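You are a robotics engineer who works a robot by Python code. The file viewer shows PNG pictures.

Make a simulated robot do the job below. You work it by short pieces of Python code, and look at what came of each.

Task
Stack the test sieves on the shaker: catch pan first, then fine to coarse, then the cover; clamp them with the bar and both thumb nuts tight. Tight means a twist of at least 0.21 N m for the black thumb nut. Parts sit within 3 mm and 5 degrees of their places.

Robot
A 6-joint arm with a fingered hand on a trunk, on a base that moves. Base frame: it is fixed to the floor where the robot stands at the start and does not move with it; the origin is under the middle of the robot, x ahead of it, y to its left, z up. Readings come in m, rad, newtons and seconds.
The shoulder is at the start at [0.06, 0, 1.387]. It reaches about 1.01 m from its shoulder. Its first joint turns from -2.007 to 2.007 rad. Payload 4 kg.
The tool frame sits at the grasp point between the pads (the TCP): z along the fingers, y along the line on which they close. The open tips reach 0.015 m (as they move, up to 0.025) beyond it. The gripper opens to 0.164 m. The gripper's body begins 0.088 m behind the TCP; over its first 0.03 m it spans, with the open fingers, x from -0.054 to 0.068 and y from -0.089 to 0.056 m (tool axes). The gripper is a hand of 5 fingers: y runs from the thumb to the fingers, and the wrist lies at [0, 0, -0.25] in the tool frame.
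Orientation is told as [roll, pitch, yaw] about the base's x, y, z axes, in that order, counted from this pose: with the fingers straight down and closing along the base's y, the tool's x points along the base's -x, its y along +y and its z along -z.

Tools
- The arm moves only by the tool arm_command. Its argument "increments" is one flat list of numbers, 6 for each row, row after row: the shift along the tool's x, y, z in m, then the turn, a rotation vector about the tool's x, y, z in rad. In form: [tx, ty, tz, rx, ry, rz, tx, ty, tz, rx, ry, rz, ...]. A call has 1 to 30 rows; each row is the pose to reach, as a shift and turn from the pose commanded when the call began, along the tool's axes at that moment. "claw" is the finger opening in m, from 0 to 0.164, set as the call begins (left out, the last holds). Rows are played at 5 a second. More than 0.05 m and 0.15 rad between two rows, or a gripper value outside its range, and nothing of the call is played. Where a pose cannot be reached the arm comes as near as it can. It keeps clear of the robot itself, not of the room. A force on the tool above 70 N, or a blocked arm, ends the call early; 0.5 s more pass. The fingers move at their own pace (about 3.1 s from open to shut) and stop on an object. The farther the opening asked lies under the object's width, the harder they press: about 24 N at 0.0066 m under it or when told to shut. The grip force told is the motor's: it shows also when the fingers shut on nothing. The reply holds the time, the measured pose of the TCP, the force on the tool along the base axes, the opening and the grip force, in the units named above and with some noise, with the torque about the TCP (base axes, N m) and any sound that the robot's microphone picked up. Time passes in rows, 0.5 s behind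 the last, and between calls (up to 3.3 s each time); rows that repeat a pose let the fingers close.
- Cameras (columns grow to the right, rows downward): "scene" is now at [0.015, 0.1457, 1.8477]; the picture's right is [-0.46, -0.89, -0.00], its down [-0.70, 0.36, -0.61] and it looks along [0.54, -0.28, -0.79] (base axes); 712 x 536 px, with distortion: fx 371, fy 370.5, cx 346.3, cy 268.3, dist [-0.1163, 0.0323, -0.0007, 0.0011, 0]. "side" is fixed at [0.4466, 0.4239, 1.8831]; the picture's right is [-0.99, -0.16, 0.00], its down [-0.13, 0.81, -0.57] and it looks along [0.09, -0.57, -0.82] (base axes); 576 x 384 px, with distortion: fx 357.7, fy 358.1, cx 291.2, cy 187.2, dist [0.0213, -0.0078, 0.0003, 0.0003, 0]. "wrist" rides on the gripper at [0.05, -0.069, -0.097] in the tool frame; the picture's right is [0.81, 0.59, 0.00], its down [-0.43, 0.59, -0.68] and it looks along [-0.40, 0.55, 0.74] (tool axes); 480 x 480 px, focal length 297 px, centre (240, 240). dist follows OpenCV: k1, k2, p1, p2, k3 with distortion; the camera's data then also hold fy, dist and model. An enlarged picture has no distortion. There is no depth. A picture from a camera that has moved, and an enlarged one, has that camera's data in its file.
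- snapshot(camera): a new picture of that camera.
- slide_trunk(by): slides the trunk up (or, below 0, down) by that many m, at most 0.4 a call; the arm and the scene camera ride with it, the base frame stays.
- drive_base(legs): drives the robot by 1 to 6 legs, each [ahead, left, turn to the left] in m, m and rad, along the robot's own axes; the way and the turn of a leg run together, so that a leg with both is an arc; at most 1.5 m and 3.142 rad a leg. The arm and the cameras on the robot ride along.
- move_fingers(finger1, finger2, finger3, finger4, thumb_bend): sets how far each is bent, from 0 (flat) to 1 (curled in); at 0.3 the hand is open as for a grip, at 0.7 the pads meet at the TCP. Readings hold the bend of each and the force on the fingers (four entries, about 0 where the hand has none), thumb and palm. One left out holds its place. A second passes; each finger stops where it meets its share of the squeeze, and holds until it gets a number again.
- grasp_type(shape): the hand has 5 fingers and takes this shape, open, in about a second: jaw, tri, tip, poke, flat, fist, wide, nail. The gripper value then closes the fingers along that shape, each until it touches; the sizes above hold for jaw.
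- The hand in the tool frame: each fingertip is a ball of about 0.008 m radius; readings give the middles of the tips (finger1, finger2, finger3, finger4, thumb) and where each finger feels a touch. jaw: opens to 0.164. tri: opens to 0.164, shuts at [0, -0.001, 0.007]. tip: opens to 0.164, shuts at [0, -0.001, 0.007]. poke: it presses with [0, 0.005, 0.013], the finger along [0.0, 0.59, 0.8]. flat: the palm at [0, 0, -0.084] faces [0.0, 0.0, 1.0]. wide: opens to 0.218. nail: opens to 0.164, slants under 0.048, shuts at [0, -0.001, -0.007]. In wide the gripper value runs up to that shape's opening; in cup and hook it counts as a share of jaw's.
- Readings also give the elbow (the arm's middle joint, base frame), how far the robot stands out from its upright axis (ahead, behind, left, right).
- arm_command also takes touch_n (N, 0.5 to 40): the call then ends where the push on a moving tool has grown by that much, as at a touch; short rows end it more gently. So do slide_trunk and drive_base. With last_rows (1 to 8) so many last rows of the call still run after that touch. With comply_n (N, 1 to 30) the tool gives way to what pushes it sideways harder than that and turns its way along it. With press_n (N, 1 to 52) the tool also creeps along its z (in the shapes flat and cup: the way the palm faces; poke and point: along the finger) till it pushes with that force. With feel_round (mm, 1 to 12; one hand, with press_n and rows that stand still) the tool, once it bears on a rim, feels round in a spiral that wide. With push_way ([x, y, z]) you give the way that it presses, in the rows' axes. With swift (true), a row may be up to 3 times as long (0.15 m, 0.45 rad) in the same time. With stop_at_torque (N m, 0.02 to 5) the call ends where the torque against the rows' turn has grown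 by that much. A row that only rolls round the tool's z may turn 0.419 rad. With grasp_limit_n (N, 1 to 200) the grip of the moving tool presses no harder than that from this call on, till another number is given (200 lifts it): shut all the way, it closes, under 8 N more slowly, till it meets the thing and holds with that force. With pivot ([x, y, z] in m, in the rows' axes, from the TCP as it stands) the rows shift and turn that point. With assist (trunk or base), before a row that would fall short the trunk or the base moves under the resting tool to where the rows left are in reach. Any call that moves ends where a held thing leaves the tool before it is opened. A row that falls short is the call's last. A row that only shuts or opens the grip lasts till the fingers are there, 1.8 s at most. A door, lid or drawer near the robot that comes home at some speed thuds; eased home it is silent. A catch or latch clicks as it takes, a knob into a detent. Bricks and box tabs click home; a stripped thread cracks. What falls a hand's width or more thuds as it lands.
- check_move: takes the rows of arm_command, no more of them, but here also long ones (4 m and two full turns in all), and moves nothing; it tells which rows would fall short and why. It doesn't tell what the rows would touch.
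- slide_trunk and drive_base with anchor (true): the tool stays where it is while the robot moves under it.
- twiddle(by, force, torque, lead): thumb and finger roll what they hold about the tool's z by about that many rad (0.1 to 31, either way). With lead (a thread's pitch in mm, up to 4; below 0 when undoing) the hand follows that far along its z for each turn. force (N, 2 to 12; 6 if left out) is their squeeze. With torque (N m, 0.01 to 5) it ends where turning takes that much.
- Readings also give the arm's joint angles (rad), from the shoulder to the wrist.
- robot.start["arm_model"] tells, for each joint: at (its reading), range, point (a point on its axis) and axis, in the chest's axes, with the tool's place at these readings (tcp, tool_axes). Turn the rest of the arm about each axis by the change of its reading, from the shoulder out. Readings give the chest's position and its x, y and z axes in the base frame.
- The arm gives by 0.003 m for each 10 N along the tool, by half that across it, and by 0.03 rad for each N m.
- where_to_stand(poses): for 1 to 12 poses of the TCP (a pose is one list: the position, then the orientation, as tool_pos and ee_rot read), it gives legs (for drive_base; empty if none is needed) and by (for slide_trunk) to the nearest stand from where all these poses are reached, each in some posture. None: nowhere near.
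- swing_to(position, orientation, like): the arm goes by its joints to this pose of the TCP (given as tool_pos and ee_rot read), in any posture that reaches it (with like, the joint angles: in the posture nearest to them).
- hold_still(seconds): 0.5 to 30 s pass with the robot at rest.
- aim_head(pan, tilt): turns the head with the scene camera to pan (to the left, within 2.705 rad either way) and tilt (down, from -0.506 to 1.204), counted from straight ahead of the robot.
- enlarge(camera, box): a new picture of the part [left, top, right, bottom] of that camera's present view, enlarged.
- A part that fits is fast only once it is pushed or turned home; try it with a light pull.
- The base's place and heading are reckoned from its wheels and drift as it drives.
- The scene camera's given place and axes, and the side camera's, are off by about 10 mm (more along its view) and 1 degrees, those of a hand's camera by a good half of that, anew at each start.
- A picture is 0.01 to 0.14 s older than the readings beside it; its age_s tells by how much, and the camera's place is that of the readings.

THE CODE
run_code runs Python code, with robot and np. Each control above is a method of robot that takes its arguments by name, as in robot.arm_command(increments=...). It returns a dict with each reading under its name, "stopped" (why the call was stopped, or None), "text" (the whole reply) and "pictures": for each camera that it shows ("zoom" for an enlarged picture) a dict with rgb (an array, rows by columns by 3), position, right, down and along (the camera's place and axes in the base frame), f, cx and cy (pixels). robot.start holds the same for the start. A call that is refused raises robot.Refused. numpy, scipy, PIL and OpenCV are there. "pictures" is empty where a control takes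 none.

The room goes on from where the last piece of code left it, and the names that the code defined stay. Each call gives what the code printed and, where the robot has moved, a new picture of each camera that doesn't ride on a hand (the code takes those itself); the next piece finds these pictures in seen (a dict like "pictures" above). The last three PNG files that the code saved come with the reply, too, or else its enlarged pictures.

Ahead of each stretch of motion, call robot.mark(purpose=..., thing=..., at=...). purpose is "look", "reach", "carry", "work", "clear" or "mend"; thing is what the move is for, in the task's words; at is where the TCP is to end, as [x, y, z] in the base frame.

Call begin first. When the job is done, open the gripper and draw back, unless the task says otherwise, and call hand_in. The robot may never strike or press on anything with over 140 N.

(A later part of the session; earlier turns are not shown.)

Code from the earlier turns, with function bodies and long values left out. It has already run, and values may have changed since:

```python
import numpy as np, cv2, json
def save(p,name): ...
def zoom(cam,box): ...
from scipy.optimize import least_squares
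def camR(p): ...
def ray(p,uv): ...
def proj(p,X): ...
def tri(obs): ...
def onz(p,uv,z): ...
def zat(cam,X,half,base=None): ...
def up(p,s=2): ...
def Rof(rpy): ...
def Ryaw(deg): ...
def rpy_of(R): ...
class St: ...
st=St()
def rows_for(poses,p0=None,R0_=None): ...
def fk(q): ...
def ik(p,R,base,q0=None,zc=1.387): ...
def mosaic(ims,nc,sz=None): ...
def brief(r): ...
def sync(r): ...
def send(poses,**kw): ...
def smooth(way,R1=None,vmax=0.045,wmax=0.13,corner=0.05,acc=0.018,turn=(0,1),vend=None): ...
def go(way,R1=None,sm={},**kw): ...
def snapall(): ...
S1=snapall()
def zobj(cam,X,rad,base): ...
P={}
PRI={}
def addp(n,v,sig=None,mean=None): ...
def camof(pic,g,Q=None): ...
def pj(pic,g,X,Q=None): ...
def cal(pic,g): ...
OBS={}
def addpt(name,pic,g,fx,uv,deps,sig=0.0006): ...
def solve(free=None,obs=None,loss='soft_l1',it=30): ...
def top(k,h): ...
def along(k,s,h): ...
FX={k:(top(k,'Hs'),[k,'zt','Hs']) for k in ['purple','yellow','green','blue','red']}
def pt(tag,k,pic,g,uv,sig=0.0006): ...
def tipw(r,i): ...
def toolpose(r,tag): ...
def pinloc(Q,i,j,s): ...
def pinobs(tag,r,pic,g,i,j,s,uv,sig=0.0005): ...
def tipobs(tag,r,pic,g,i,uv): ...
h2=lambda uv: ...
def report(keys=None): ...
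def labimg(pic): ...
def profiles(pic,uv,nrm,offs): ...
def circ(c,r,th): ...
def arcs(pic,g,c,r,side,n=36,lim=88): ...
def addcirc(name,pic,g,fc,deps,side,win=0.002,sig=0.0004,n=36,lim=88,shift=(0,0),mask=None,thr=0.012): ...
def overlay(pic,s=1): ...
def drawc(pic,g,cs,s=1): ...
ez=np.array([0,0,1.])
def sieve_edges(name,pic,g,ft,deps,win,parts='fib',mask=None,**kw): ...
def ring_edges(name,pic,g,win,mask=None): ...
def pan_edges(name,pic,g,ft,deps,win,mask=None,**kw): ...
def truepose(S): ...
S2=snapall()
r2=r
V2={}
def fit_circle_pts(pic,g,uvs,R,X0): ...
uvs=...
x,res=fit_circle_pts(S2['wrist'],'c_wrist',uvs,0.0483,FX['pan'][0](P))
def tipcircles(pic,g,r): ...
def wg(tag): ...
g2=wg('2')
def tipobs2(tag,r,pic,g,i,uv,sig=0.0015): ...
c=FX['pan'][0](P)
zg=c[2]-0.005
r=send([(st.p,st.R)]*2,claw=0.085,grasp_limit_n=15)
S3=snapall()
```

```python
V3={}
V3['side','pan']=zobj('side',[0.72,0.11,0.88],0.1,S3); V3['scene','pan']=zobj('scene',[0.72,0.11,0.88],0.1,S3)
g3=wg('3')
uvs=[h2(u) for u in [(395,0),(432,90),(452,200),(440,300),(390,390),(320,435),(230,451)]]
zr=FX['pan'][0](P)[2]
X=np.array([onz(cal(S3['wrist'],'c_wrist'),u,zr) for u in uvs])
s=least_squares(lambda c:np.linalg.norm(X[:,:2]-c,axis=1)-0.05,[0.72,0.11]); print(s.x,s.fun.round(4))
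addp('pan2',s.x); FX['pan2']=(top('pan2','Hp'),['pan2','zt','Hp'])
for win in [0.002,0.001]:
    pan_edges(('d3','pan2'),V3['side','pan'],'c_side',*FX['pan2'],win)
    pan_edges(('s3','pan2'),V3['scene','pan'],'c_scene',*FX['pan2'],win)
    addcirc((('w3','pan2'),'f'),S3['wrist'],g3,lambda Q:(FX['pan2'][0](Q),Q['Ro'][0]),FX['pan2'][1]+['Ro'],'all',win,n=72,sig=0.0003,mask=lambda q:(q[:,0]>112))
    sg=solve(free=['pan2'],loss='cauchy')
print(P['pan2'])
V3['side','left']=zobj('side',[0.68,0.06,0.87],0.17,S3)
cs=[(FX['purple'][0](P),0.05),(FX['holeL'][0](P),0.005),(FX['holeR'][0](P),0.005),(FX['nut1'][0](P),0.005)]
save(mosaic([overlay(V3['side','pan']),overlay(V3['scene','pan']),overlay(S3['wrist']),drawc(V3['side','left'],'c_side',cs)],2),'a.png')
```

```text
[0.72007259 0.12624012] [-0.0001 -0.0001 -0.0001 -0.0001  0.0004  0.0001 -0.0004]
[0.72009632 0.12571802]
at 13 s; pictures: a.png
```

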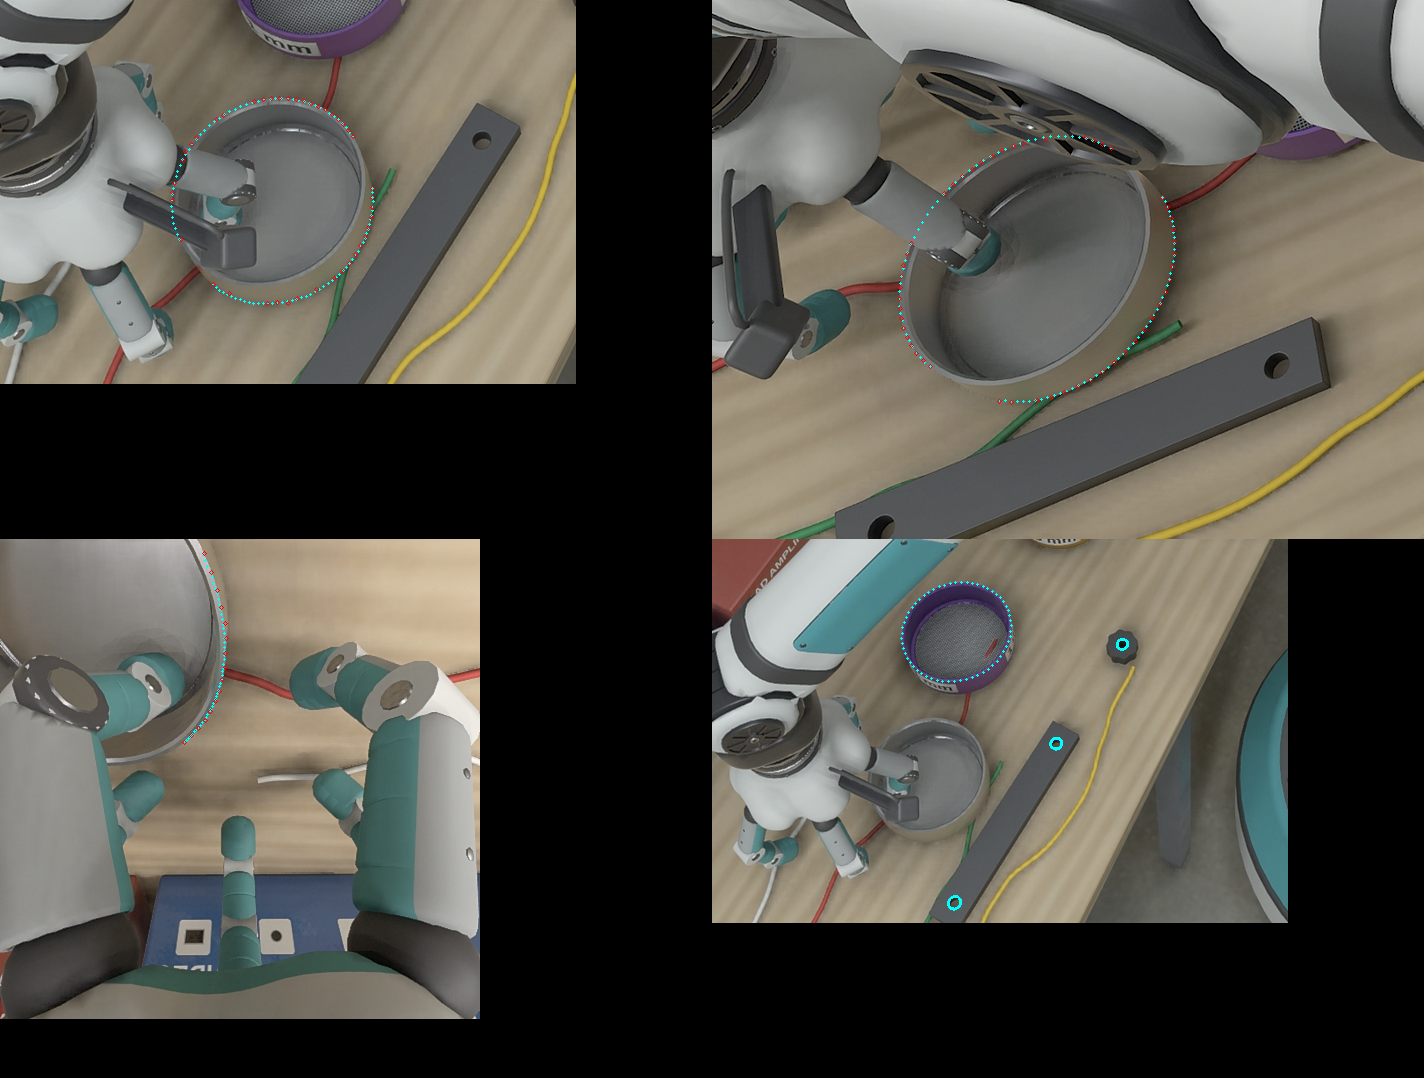

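```python
c=FX['pan2'][0](P); zg=c[2]-0.005
robot.mark(purpose='mend',thing='catch pan',at=[float(c[0]),float(c[1]),float(zg)])
r=go([st.p+[0,0,0.065],(c[0],c[1],c[2]+0.06),(c[0],c[1],c[2]+0.028)],Ryaw(-42),sm=dict(corner=0.025,acc=0.012,vmax=0.03,turn=(0.25,0.9)),claw=0.123)
S4=snapall(); r4=r; print(st.p,truepose(S4)[0],np.degrees(rpy_of(truepose(S4)[1])))
g4=wg('4'); V4={}
V4['wrist','pan']=zobj('wrist',c,0.062,S4)
save(mosaic([drawc(S4['wrist'],g4,[(c,0.05)]),drawc(V4['wrist','pan'],g4,[(c,0.05)])],2),'a.png')
```

```text
t 15.2 stop None pos [0.7223 0.125  0.9137] rot [ -0.11  -0.06 -42.  ] F [0.7, -0.1, -0.2] T [-0.01, 0.01, 0.01] w 0.1213 ff 0.0
   | joints allow a turn about the tool's z of: [3.142, -2.793]
[0.72009632 0.12571802 0.91481959] [0.72177125 0.12619568 0.91377839] [ -0.05606519  -0.16654205 -41.94460054]
at 15 s; pictures: scene, side, a.png
```

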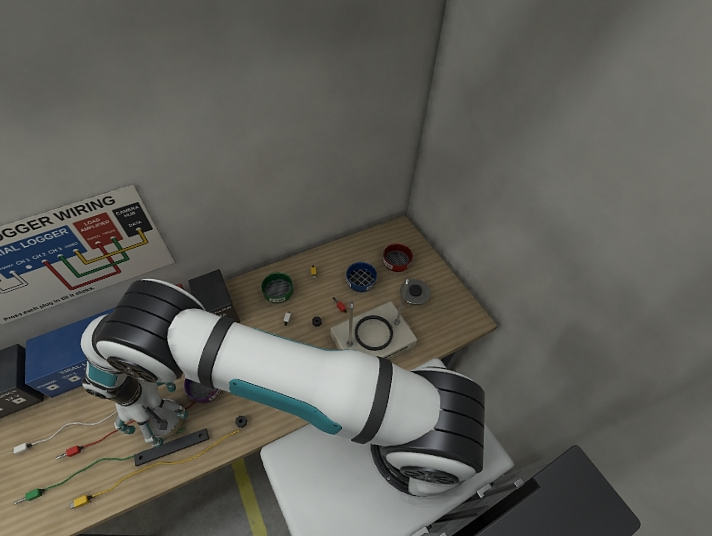

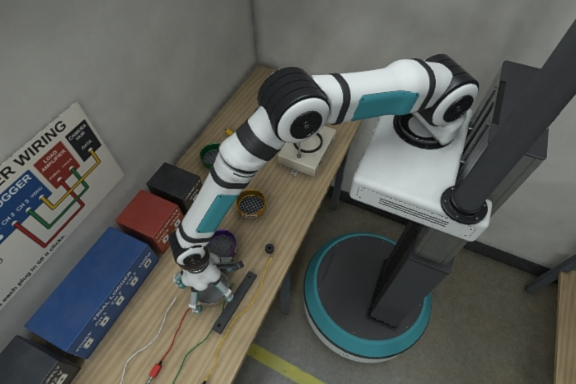

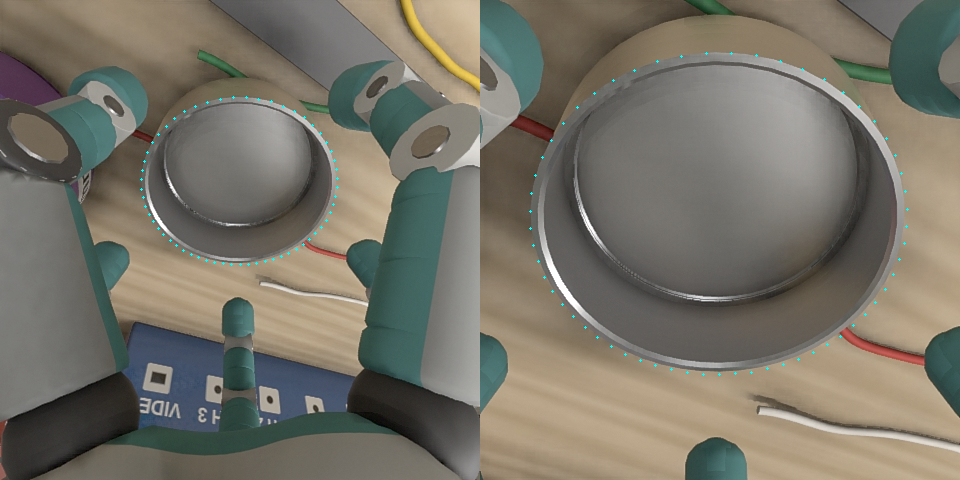

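```python
def rim_wrist(name,pic,g,ft,deps,win,hbk='hb',parts='fb',**kw):
    if 'f' in parts: addcirc((name,'f'),pic,g,lambda Q:(ft(Q),Q['Ro'][0]),deps+['Ro'],'far',win,n=40,sig=0.0003,**kw)
    if 'b' in parts: addcirc((name,'b'),pic,g,lambda Q:(ft(Q)-ez*Q[hbk],Q['Ro'][0]),deps+['Ro',hbk],'near',win,n=20,lim=60,sig=0.0003,**kw)
for win in [0.002,0.001,0.0005]:
    rim_wrist(('w4','pan2'),V4['wrist','pan'],g4,*FX['pan2'],win,'hbp'); sg=solve(loss='cauchy',it=5)
report(['c_wrist','c_scene','c_side','pan2','zt','Hp','Ro','shk','zring','dr','ew_2','ew_3','ew_4'])
save(overlay(V4['wrist','pan'],2),'b.png')
c=FX['pan2'][0](P); zg=c[2]-0.005
err=truepose(S4)[0]-st.p
r=go([(c[0]-err[0]*0.7,c[1]-err[1]*0.7,zg)],sm=dict(acc=0.008))
S5=snapall(); r5=r; print(st.p,truepose(S5)[0],np.degrees(rpy_of(truepose(S5)[1])))
save(drawc(S5['wrist'],'c_wrist',[(c,0.05)],2),'a.png')
```

```text
c_wrist [-0.0013 -0.0004 -0.0072  0.0042  0.0093  0.0089] [0.0003 0.0005 0.0006 0.0009 0.0006 0.0008]
c_scene [-0.0065  0.0035 -0.0149 -0.0043  0.0155 -0.0006] [0.0007 0.0008 0.0007 0.0008 0.0007 0.0005]
c_side [ 0.0058 -0.0035 -0.018  -0.0114  0.002  -0.0025] [0.001  0.0008 0.0007 0.0006 0.0009 0.0005]
pan2 [0.7205 0.1257] [0.0003 0.0003]
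zt [0.8495] [0.002]
Hp [0.0364] [0.0018]
Ro [0.05] [0.]
shk [ 0.52   -0.4547  1.2955] [0.0004 0.0004 0.0033]
zring [0.0588] [0.0018]
dr [0.0781] [0.0002]
ew_2 [ 0.0005  0.0001  0.0003 -0.0002  0.0005  0.0002] [0.0002 0.0002 0.0002 0.0007 0.0007 0.0007]
ew_3 [-0.0003  0.      0.      0.     -0.0001 -0.0001] [0.0002 0.0002 0.0003 0.0007 0.0007 0.0007]
ew_4 [ 0.0002  0.0004 -0.0006 -0.0004  0.0002  0.0001] [0.0002 0.0002 0.0002 0.0007 0.0007 0.0007]
t 16.4 stop None pos [0.7213 0.1256 0.88  ] rot [  0.    -0.06 -42.06] F [-0.1, 0.4, -0.3] T [-0.01, 0.02, -0.01] w 0.1213 ff 0.1
   | joints allow a turn about the tool's z of: [3.142, -2.793]
[0.71931835 0.12540211 0.88093249] [0.72053596 0.12483171 0.88087279] [ 2.25591066e-02 -1.66631674e-01 -4.21940377e+01]
at 16 s; pictures: scene, side, b.png, a.png
```

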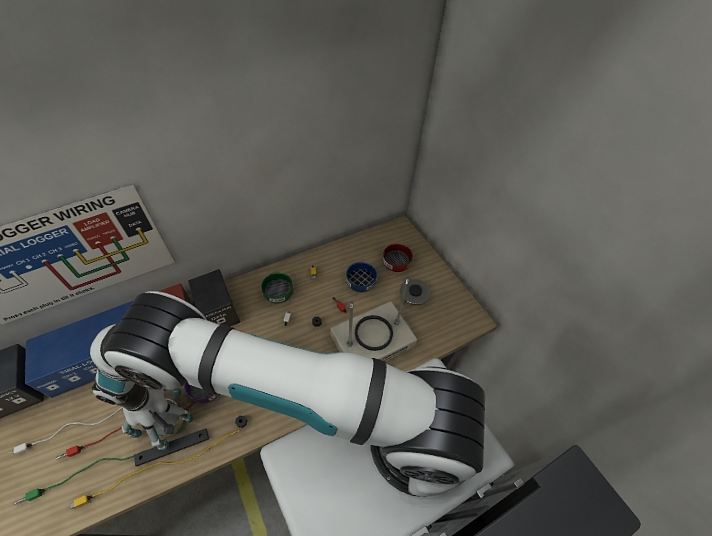

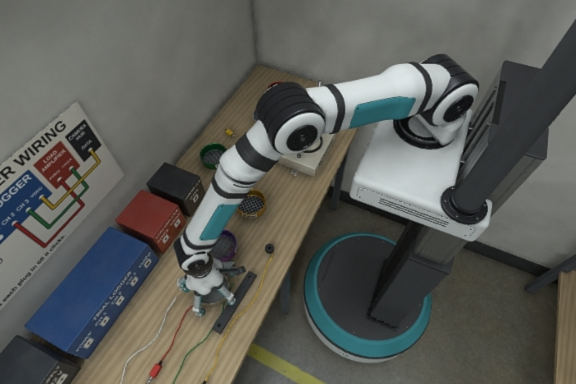

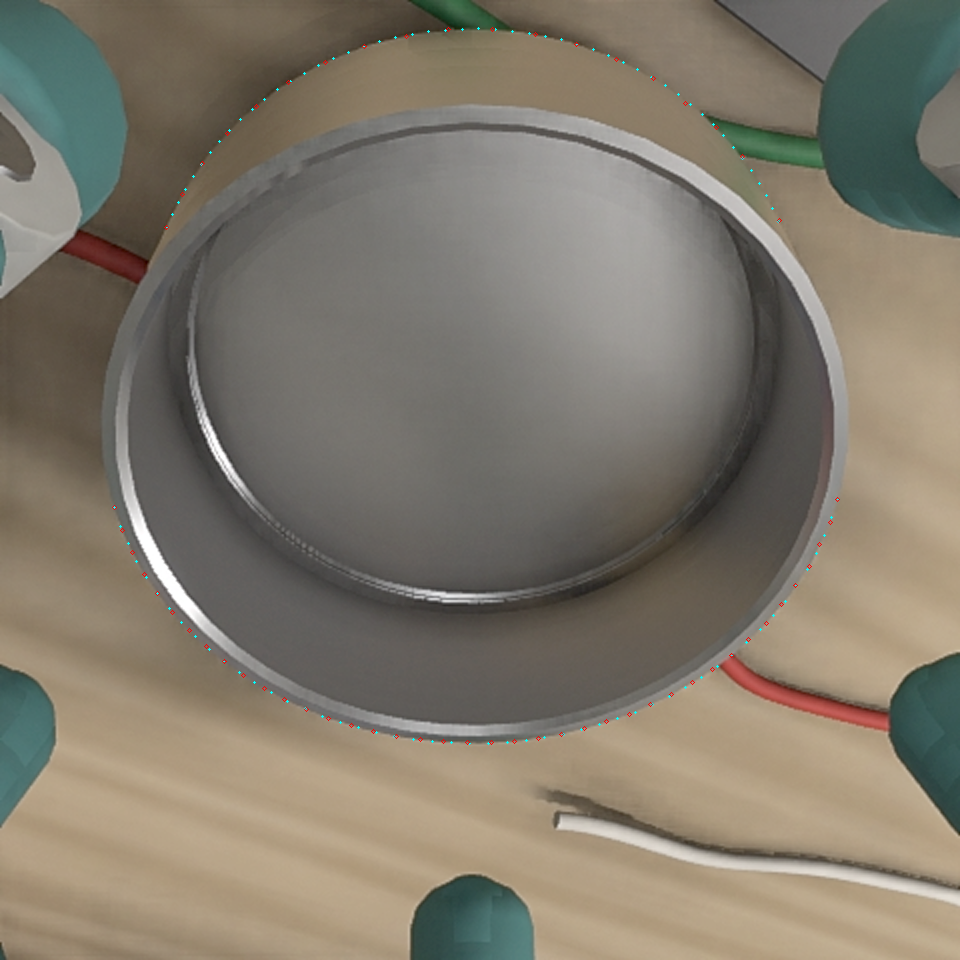

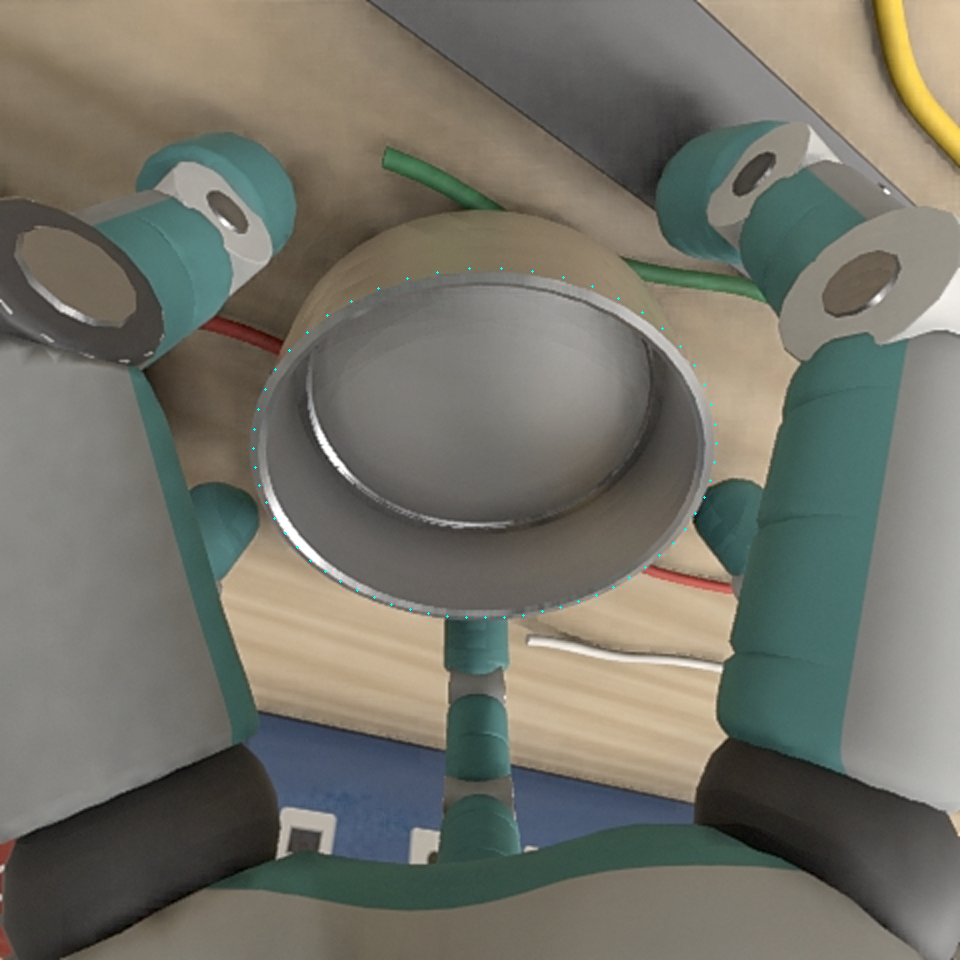

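```python
V5={'pan':zobj('wrist',c,0.062,S5)}
robot.mark(purpose='reach',thing='catch pan',at=[float(v) for v in st.p])
r=send([(st.p,st.R)],claw=0.085,grasp_limit_n=15)
print(r['text'])
S6=snapall(); r6=r; print(st.p,truepose(S6)[0],np.degrees(rpy_of(truepose(S6)[1])))
save(drawc(S6['wrist'],'c_wrist',[(c,0.05)],2),'a.png')
```

```text
t 17.8 stop None pos [0.7212 0.1255 0.88  ] rot [ -0.11  -0.06 -42.06] F [0.8, 0.2, 1.2] T [0.02, 0.03, 0.0] w 0.0962 ff 15.0
   | mean force: [0.08, 0.1, -0.13]
   | touch: [[0.0485, -0.017, 0.0073], [0.0289, 0.0392, 0.006], [-0.0293, 0.0388, 0.006], [-0.0469, -0.0169, 0.0067], [0.0011, -0.0521, 0.0071]]
   | joints allow a turn about the tool's z of: [3.142, -2.793]
time: 17.8
tool_pos: [0.7212, 0.1255, 0.88]
ee_rot: [-0.002, -0.001, -0.734]
wrist_force: [0.8, 0.2, 1.2]
mean force: [0.08, 0.1, -0.13]
ft_torque: [0.02, 0.03, 0.0]
gripper_width: 0.0962
finger_force: 15.0
shape: jaw
bend: [0.46, 0.48, 0.48, 0.47, 0.46]
finger forces: [14.8, 13.6, 13.8, 14.6, 10.9, 0.0]
fingertips: [[0.0542, -0.0187, 0.0069], [0.032, 0.0432, 0.0062], [-0.0329, 0.0434, 0.0063], [-0.0523, -0.0183, 0.0068], [0.0003, -0.0585, 0.007]]
touch: [[0.0485, -0.017, 0.0073], [0.0289, 0.0392, 0.006], [-0.0293, 0.0388, 0.006], [-0.0469, -0.0169, 0.0067], [0.0011, -0.0521, 0.0071]]
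joint angles: [-0.857, 1.278, 0.0, 1.293, -0.003, 0.567, -0.236]
elbow: [0.5113, -0.0168, 1.4523]
joints allow a turn about the tool's z of: [3.142, -2.793]
trunk travel left (down, up): [-0.915, 0.075]
robot x, y, heading: [0.1642, -0.2003, -0.259]
stands out: [0.535, 0.331, 0.542, 0.313]
chest position: [0.167, -0.1973, 1.3869]
chest axes: [[0.9664, -0.2572, -0.0014], [0.2572, 0.9664, -0.0028], [0.0021, 0.0024, 1.0]]
head pan, tilt: [-0.478, 0.909]
[0.71931835 0.12540211 0.88093249] [0.72039341 0.12470891 0.88093209] [-3.37204697e-03 -1.55712442e-01 -4.21958336e+01]
at 18 s; pictures: scene, side, a.png
```

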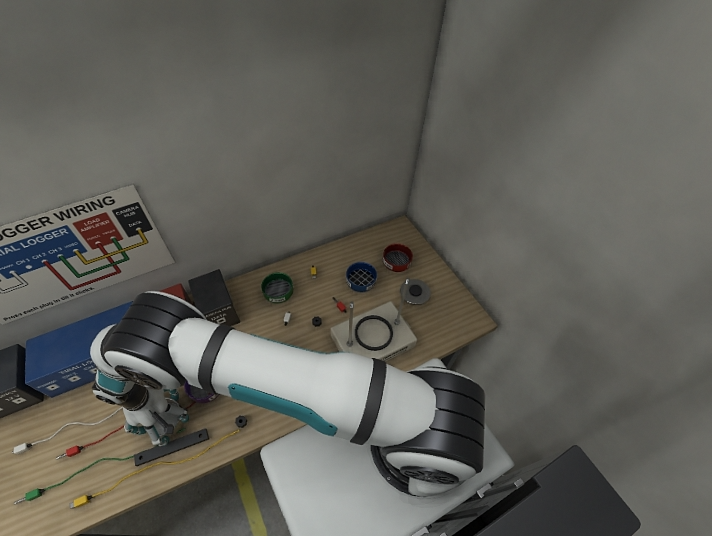

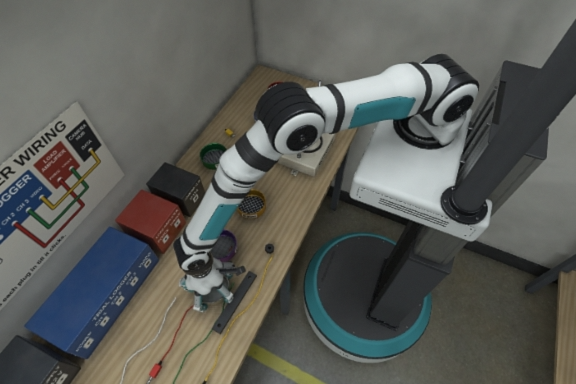

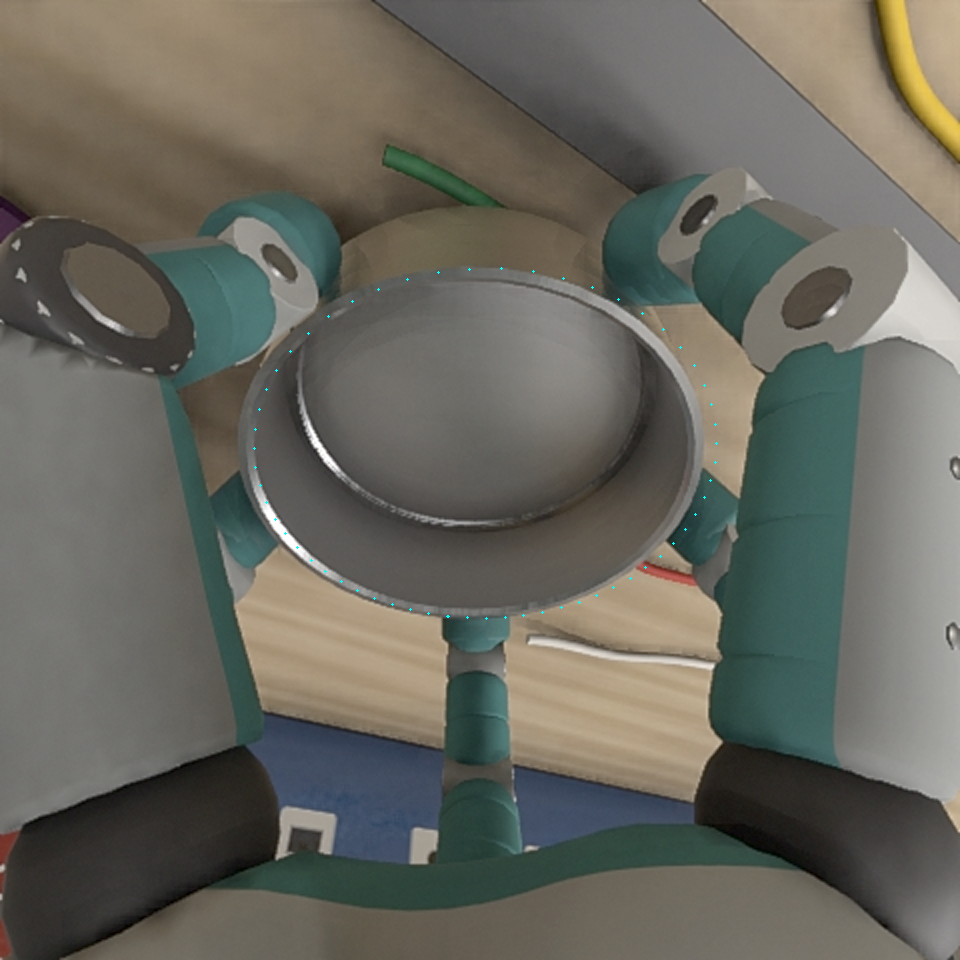

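```python
YAW=np.degrees(P['shk'][2])-144
ring=FX['ring'][0](P); print(YAW,ring,FX['rodL_top'][0](P),FX['rodR_top'][0](P))
V6={'pan':zobj('wrist',c,0.062,S6)}
robot.mark(purpose='carry',thing='catch pan',at=[float(ring[0]),float(ring[1]),float(ring[2]+0.025)])
r=go([st.p+[0,0,0.13],(0.60,-0.20,1.21),(ring[0],ring[1],1.215),(ring[0],ring[1],1.165)],Ryaw(YAW),sm=dict(corner=[0.09,0.15,0.045],turn=(0.1,0.8)))
S7=snapall(); r7=r; print(st.p,truepose(S7)[0],np.degrees(rpy_of(truepose(S7)[1])),r['fingertips'])
V7={('wrist','pan'):zobj('wrist',st.p+[0,0,0.0],0.062,S7),('wrist','ring'):zobj('wrist',ring,0.09,S7),('scene','hand'):zobj('scene',st.p,0.11,S7),('side','hand'):zobj('side',st.p,0.11,S7)}
save(up(S7['wrist'],2),'a.png');save(mosaic([V7['scene','hand'],V7['side','hand'],V7['wrist','ring'],V7['wrist','pan']],2),'b.png')
```

```text
-69.77101611465883 [ 0.52003801 -0.45470857  0.90834259] [ 0.54126749 -0.37954006  1.12098033] [ 0.49880853 -0.52987708  1.12098033]
t 23.0 stop None pos [ 0.5194 -0.4552  1.1666] rot [-6.00e-02 -1.10e-01 -6.99e+01] F [0.8, -0.5, -0.7] T [0.0, 0.0, -0.01] w 0.0959 ff 15.3
   | touch: [[0.0494, -0.0168, 0.0066], [0.029, 0.0391, 0.0052], [-0.0283, 0.0387, 0.0058], [-0.0478, -0.016, 0.0069], [0.0008, -0.052, 0.0067]]
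   | joints allow a turn about the tool's z of: [4.014, -1.92]
[ 0.52003801 -0.45470857  1.165     ] [ 0.51778027 -0.45423299  1.16626248] [ -0.08206644  -0.18392945 -69.76547566] [[0.0531, -0.019, 0.0068], [0.032, 0.0432, 0.0062], [-0.0307, 0.0428, 0.0059], [-0.0519, -0.0174, 0.0075], [0.0003, -0.057, 0.0061]]
at 23 s; pictures: scene, side, a.png, b.png
```

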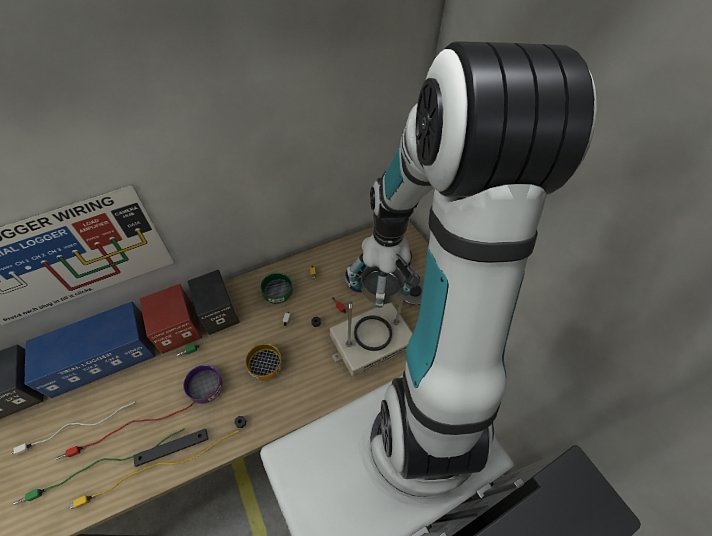

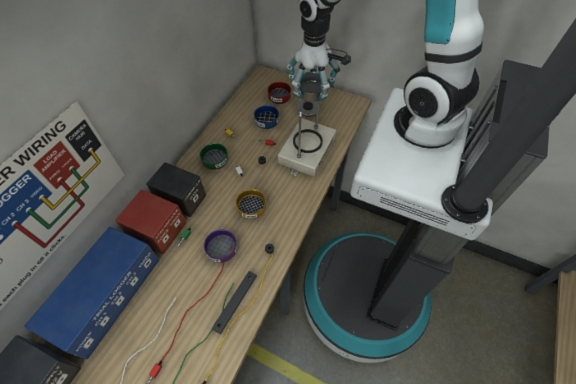

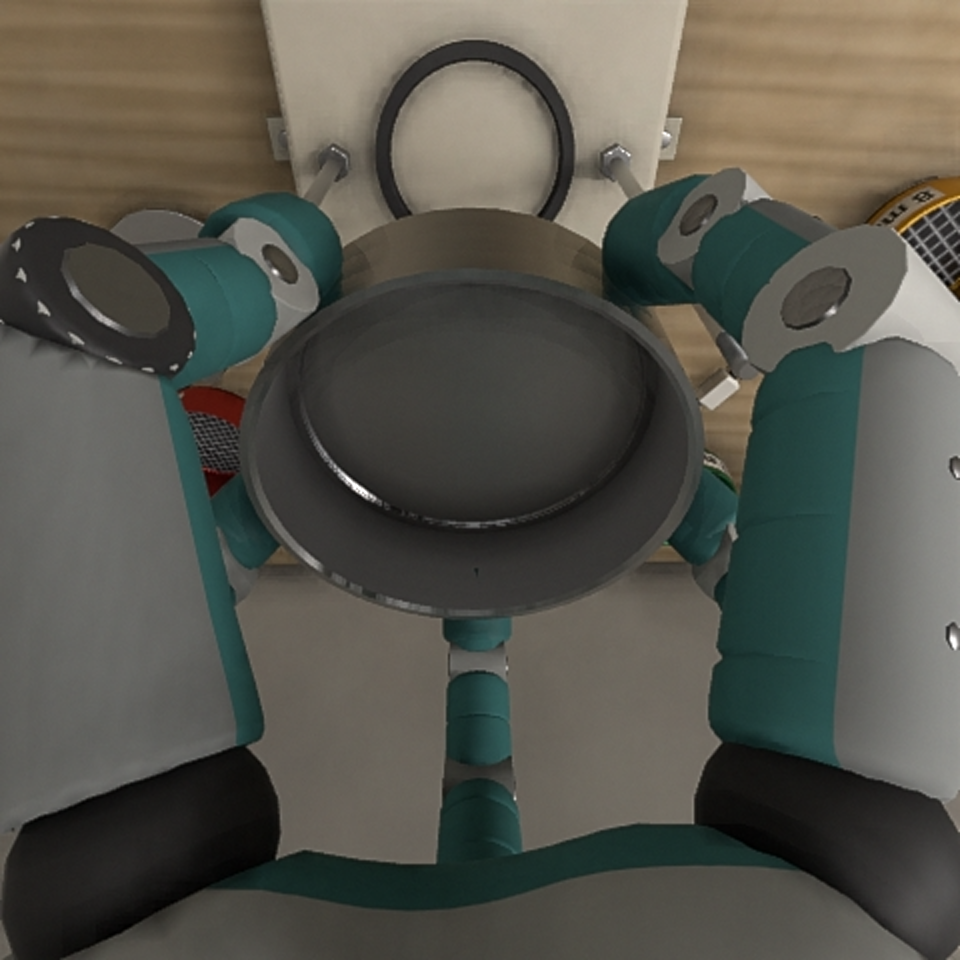

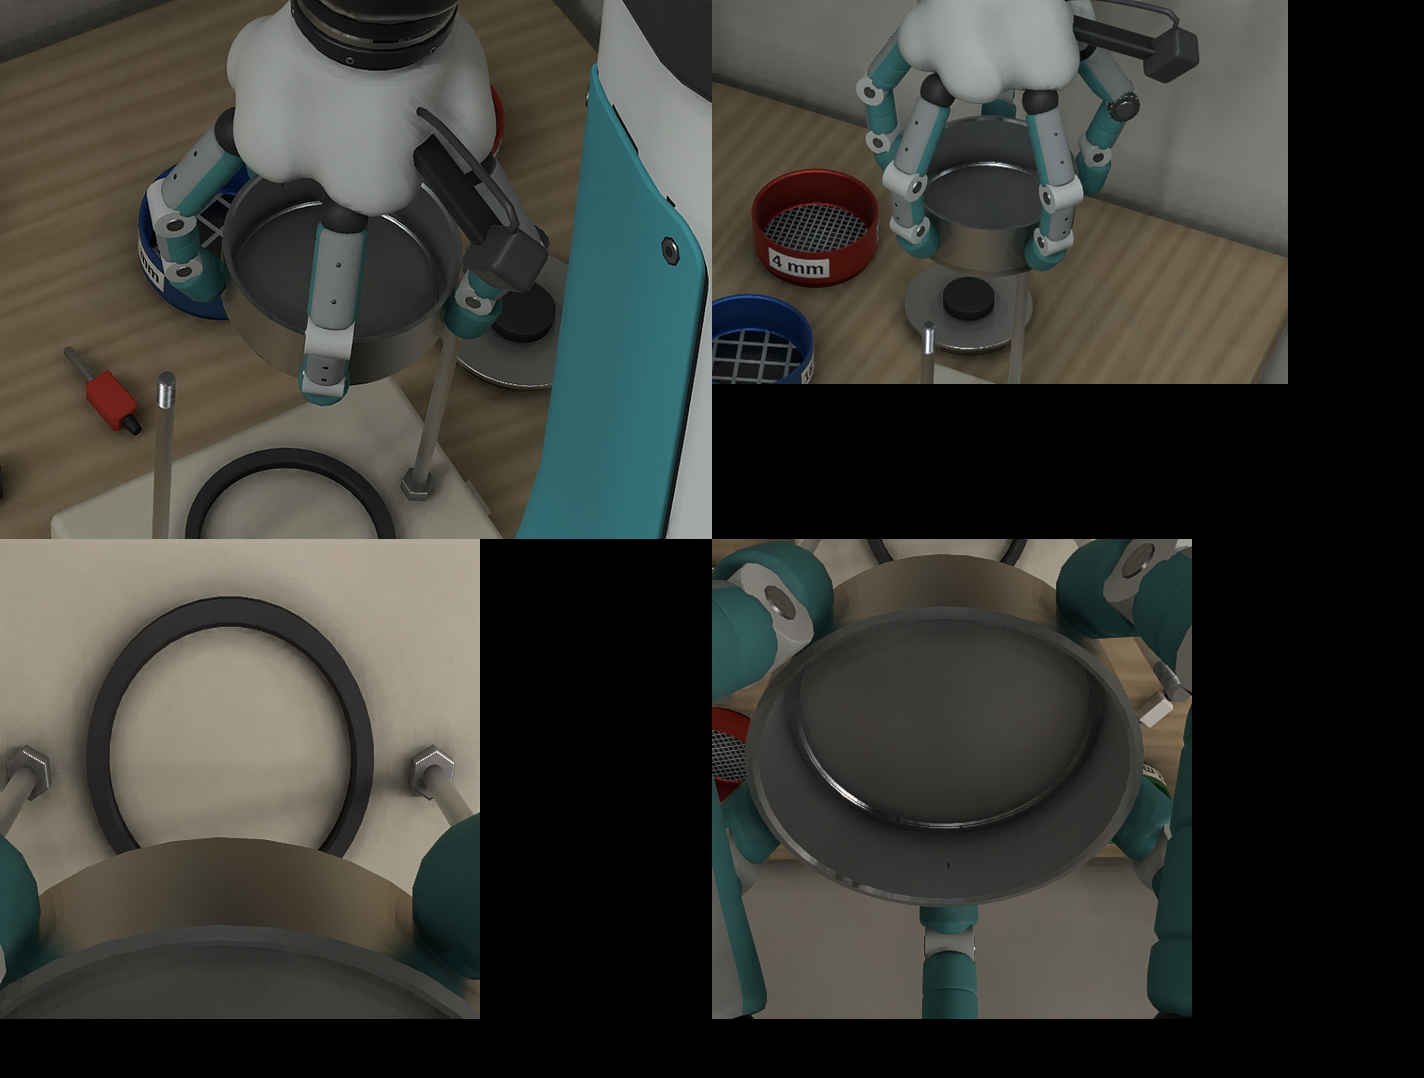

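```python
def wg(tag):
    n='ew_'+tag
    if n not in P: addp(n,np.zeros(6),[.0007]*3+[.001]*3)
    return (n,'c_wrist')
for t in ['2','3','4']: PRI['ew_'+t]=(np.zeros(6),np.array([.0007]*3+[.001]*3))
g7=wg('7'); g5=wg('5')
p7,R7=truepose(S7)
addp('held7',p7+R7@np.array([0,-0.002,-0.005])); fh=lambda Q:Q['held7']
for win in [0.003,0.0015,0.0007]:
    rim_wrist(('w7','held'),V7['wrist','pan'],g7,fh,['held7'],win,'hbp')
    sg=solve(free=['held7'],loss='cauchy',it=5)
print(R7.T@(P['held7']-p7))
for win in [0.002,0.001,0.0006]:
    ring_edges(('w7','ring'),V7['wrist','ring'],g7,win,mask=lambda q:q[:,1]<295)
    rim_wrist(('w5','pan2'),V5['pan'],g5,*FX['pan2'],win,'hbp')
    rim_wrist(('w7','held'),V7['wrist','pan'],g7,fh,['held7'],min(win,0.0007),'hbp')
    addcirc((('s7','held'),'b'),V7['scene','hand'],'c_scene',lambda Q:(fh(Q)-ez*Q['hbp'],Q['Ro'][0]),['held7','Ro','hbp'],'near',win,n=30,lim=80)
    addcirc((('d7','held'),'b'),V7['side','hand'],'c_side',lambda Q:(fh(Q)-ez*Q['hbp'],Q['Ro'][0]),['held7','Ro','hbp'],'near',win,n=12,lim=25)
    addcirc((('d7','held'),'f'),V7['side','hand'],'c_side',lambda Q:(fh(Q),Q['Ro'][0]),['held7','Ro'],'far',win,n=12,lim=30)
    sg=solve(loss='cauchy',it=5)
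report(['c_wrist','c_scene','c_side','pan2','zt','Hp','Ro','shk','zring','dr','ew_2','ew_3','ew_4','ew_5','ew_7','held7'])
print(R7.T@(P['held7']-p7),P['held7']-st.p)
save(mosaic([overlay(v) for v in [V7['scene','hand'],V7['side','hand'],V7['wrist','ring'],V7['wrist','pan']]],2),'b.png')
ring=FX['ring'][0](P); off=P['held7']-st.p
tgt=ring+[0,0,0.037+0.007]-off; print(tgt)
r=go([tgt],sm=dict(vmax=0.03,acc=0.008))
S8=snapall(); r8=r; print(st.p,truepose(S8)[0],np.degrees(rpy_of(truepose(S8)[1])),r['fingertips'])
V8={('wrist','pan'):zobj('wrist',st.p+[0,0,-0.01],0.07,S8),('scene','hand'):zobj('scene',st.p-[0,0,.02],0.075,S8),('side','hand'):zobj('side',st.p-[0,0,.02],0.07,S8)}
save(mosaic([V8['scene','hand'],V8['side','hand'],S8['wrist'],V8['wrist','pan']],2),'a.png')
```

```text
[-0.00148396 -0.00108462 -0.00587696]
c_wrist [-0.0014 -0.0005 -0.0073  0.004   0.0091  0.0092] [0.0003 0.0005 0.0006 0.0008 0.0007 0.0008]
c_scene [-0.0068  0.003  -0.0152 -0.0047  0.0159 -0.0003] [0.0007 0.0008 0.0008 0.0008 0.0008 0.0006]
c_side [ 0.0054 -0.0029 -0.018  -0.011   0.0023 -0.0019] [0.001  0.0008 0.0008 0.0006 0.0009 0.0006]
pan2 [0.7207 0.1258] [0.0004 0.0004]
zt [0.8495] [0.002]
Hp [0.0365] [0.0018]
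Ro [0.05] [0.]
shk [ 0.52   -0.4548  1.2951] [0.0004 0.0004 0.0033]
zring [0.0586] [0.0018]
dr [0.0781] [0.0002]
ew_2 [ 0.0007  0.0004  0.0005 -0.0002  0.0003  0.0001] [0.0004 0.0003 0.0004 0.001  0.001  0.001 ]
ew_3 [-0.0001  0.0003  0.0001 -0.0001  0.     -0.    ] [0.0004 0.0004 0.0006 0.001  0.001  0.001 ]
ew_4 [ 0.0003  0.0008 -0.0006 -0.0003  0.0001  0.    ] [0.0003 0.0003 0.0004 0.001  0.001  0.001 ]
ew_5 [ 0.0007  0.0003 -0.0011 -0.      0.0003  0.0001] [0.0003 0.0003 0.0004 0.001  0.001  0.001 ]
ew_7 [ 0.0004  0.0005 -0.0008 -0.0006  0.0003  0.0002] [0.0003 0.0003 0.0003 0.0007 0.0008 0.0009]
held7 [ 0.5172 -0.4555  1.1731] [0.0004 0.0004 0.0008]
[-0.00102395 -0.00103497 -0.006858  ] [-0.00287306 -0.000819    0.00812519]
[ 0.52291661 -0.45397444  0.94399973]
t 25.5 stop None pos [ 0.5225 -0.4551  0.9433] rot [-6.00e-02  0.00e+00 -6.99e+01] F [-0.2, 0.2, -0.8] T [-0.01, 0.01, 0.05] w 0.0958 ff 15.3
   | touch: [[0.0495, -0.0168, 0.008], [0.0298, 0.039, 0.0064], [-0.028, 0.0392, 0.0066], [-0.0478, -0.0152, 0.0071], [0.0007, -0.0517, 0.0053]]
   | joints allow a turn about the tool's z of: [4.014, -1.92]
[ 0.52291661 -0.45397444  0.94399973] [ 0.52289393 -0.45470022  0.94407363] [-1.04340254e-01  1.48585975e-03 -6.98699073e+01] [[0.0535, -0.0181, 0.0069], [0.032, 0.0432, 0.0062], [-0.0307, 0.0428, 0.0059], [-0.0519, -0.0174, 0.0075], [0.0003, -0.057, 0.0061]]
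at 26 s; pictures: scene, side, b.png, a.png
```

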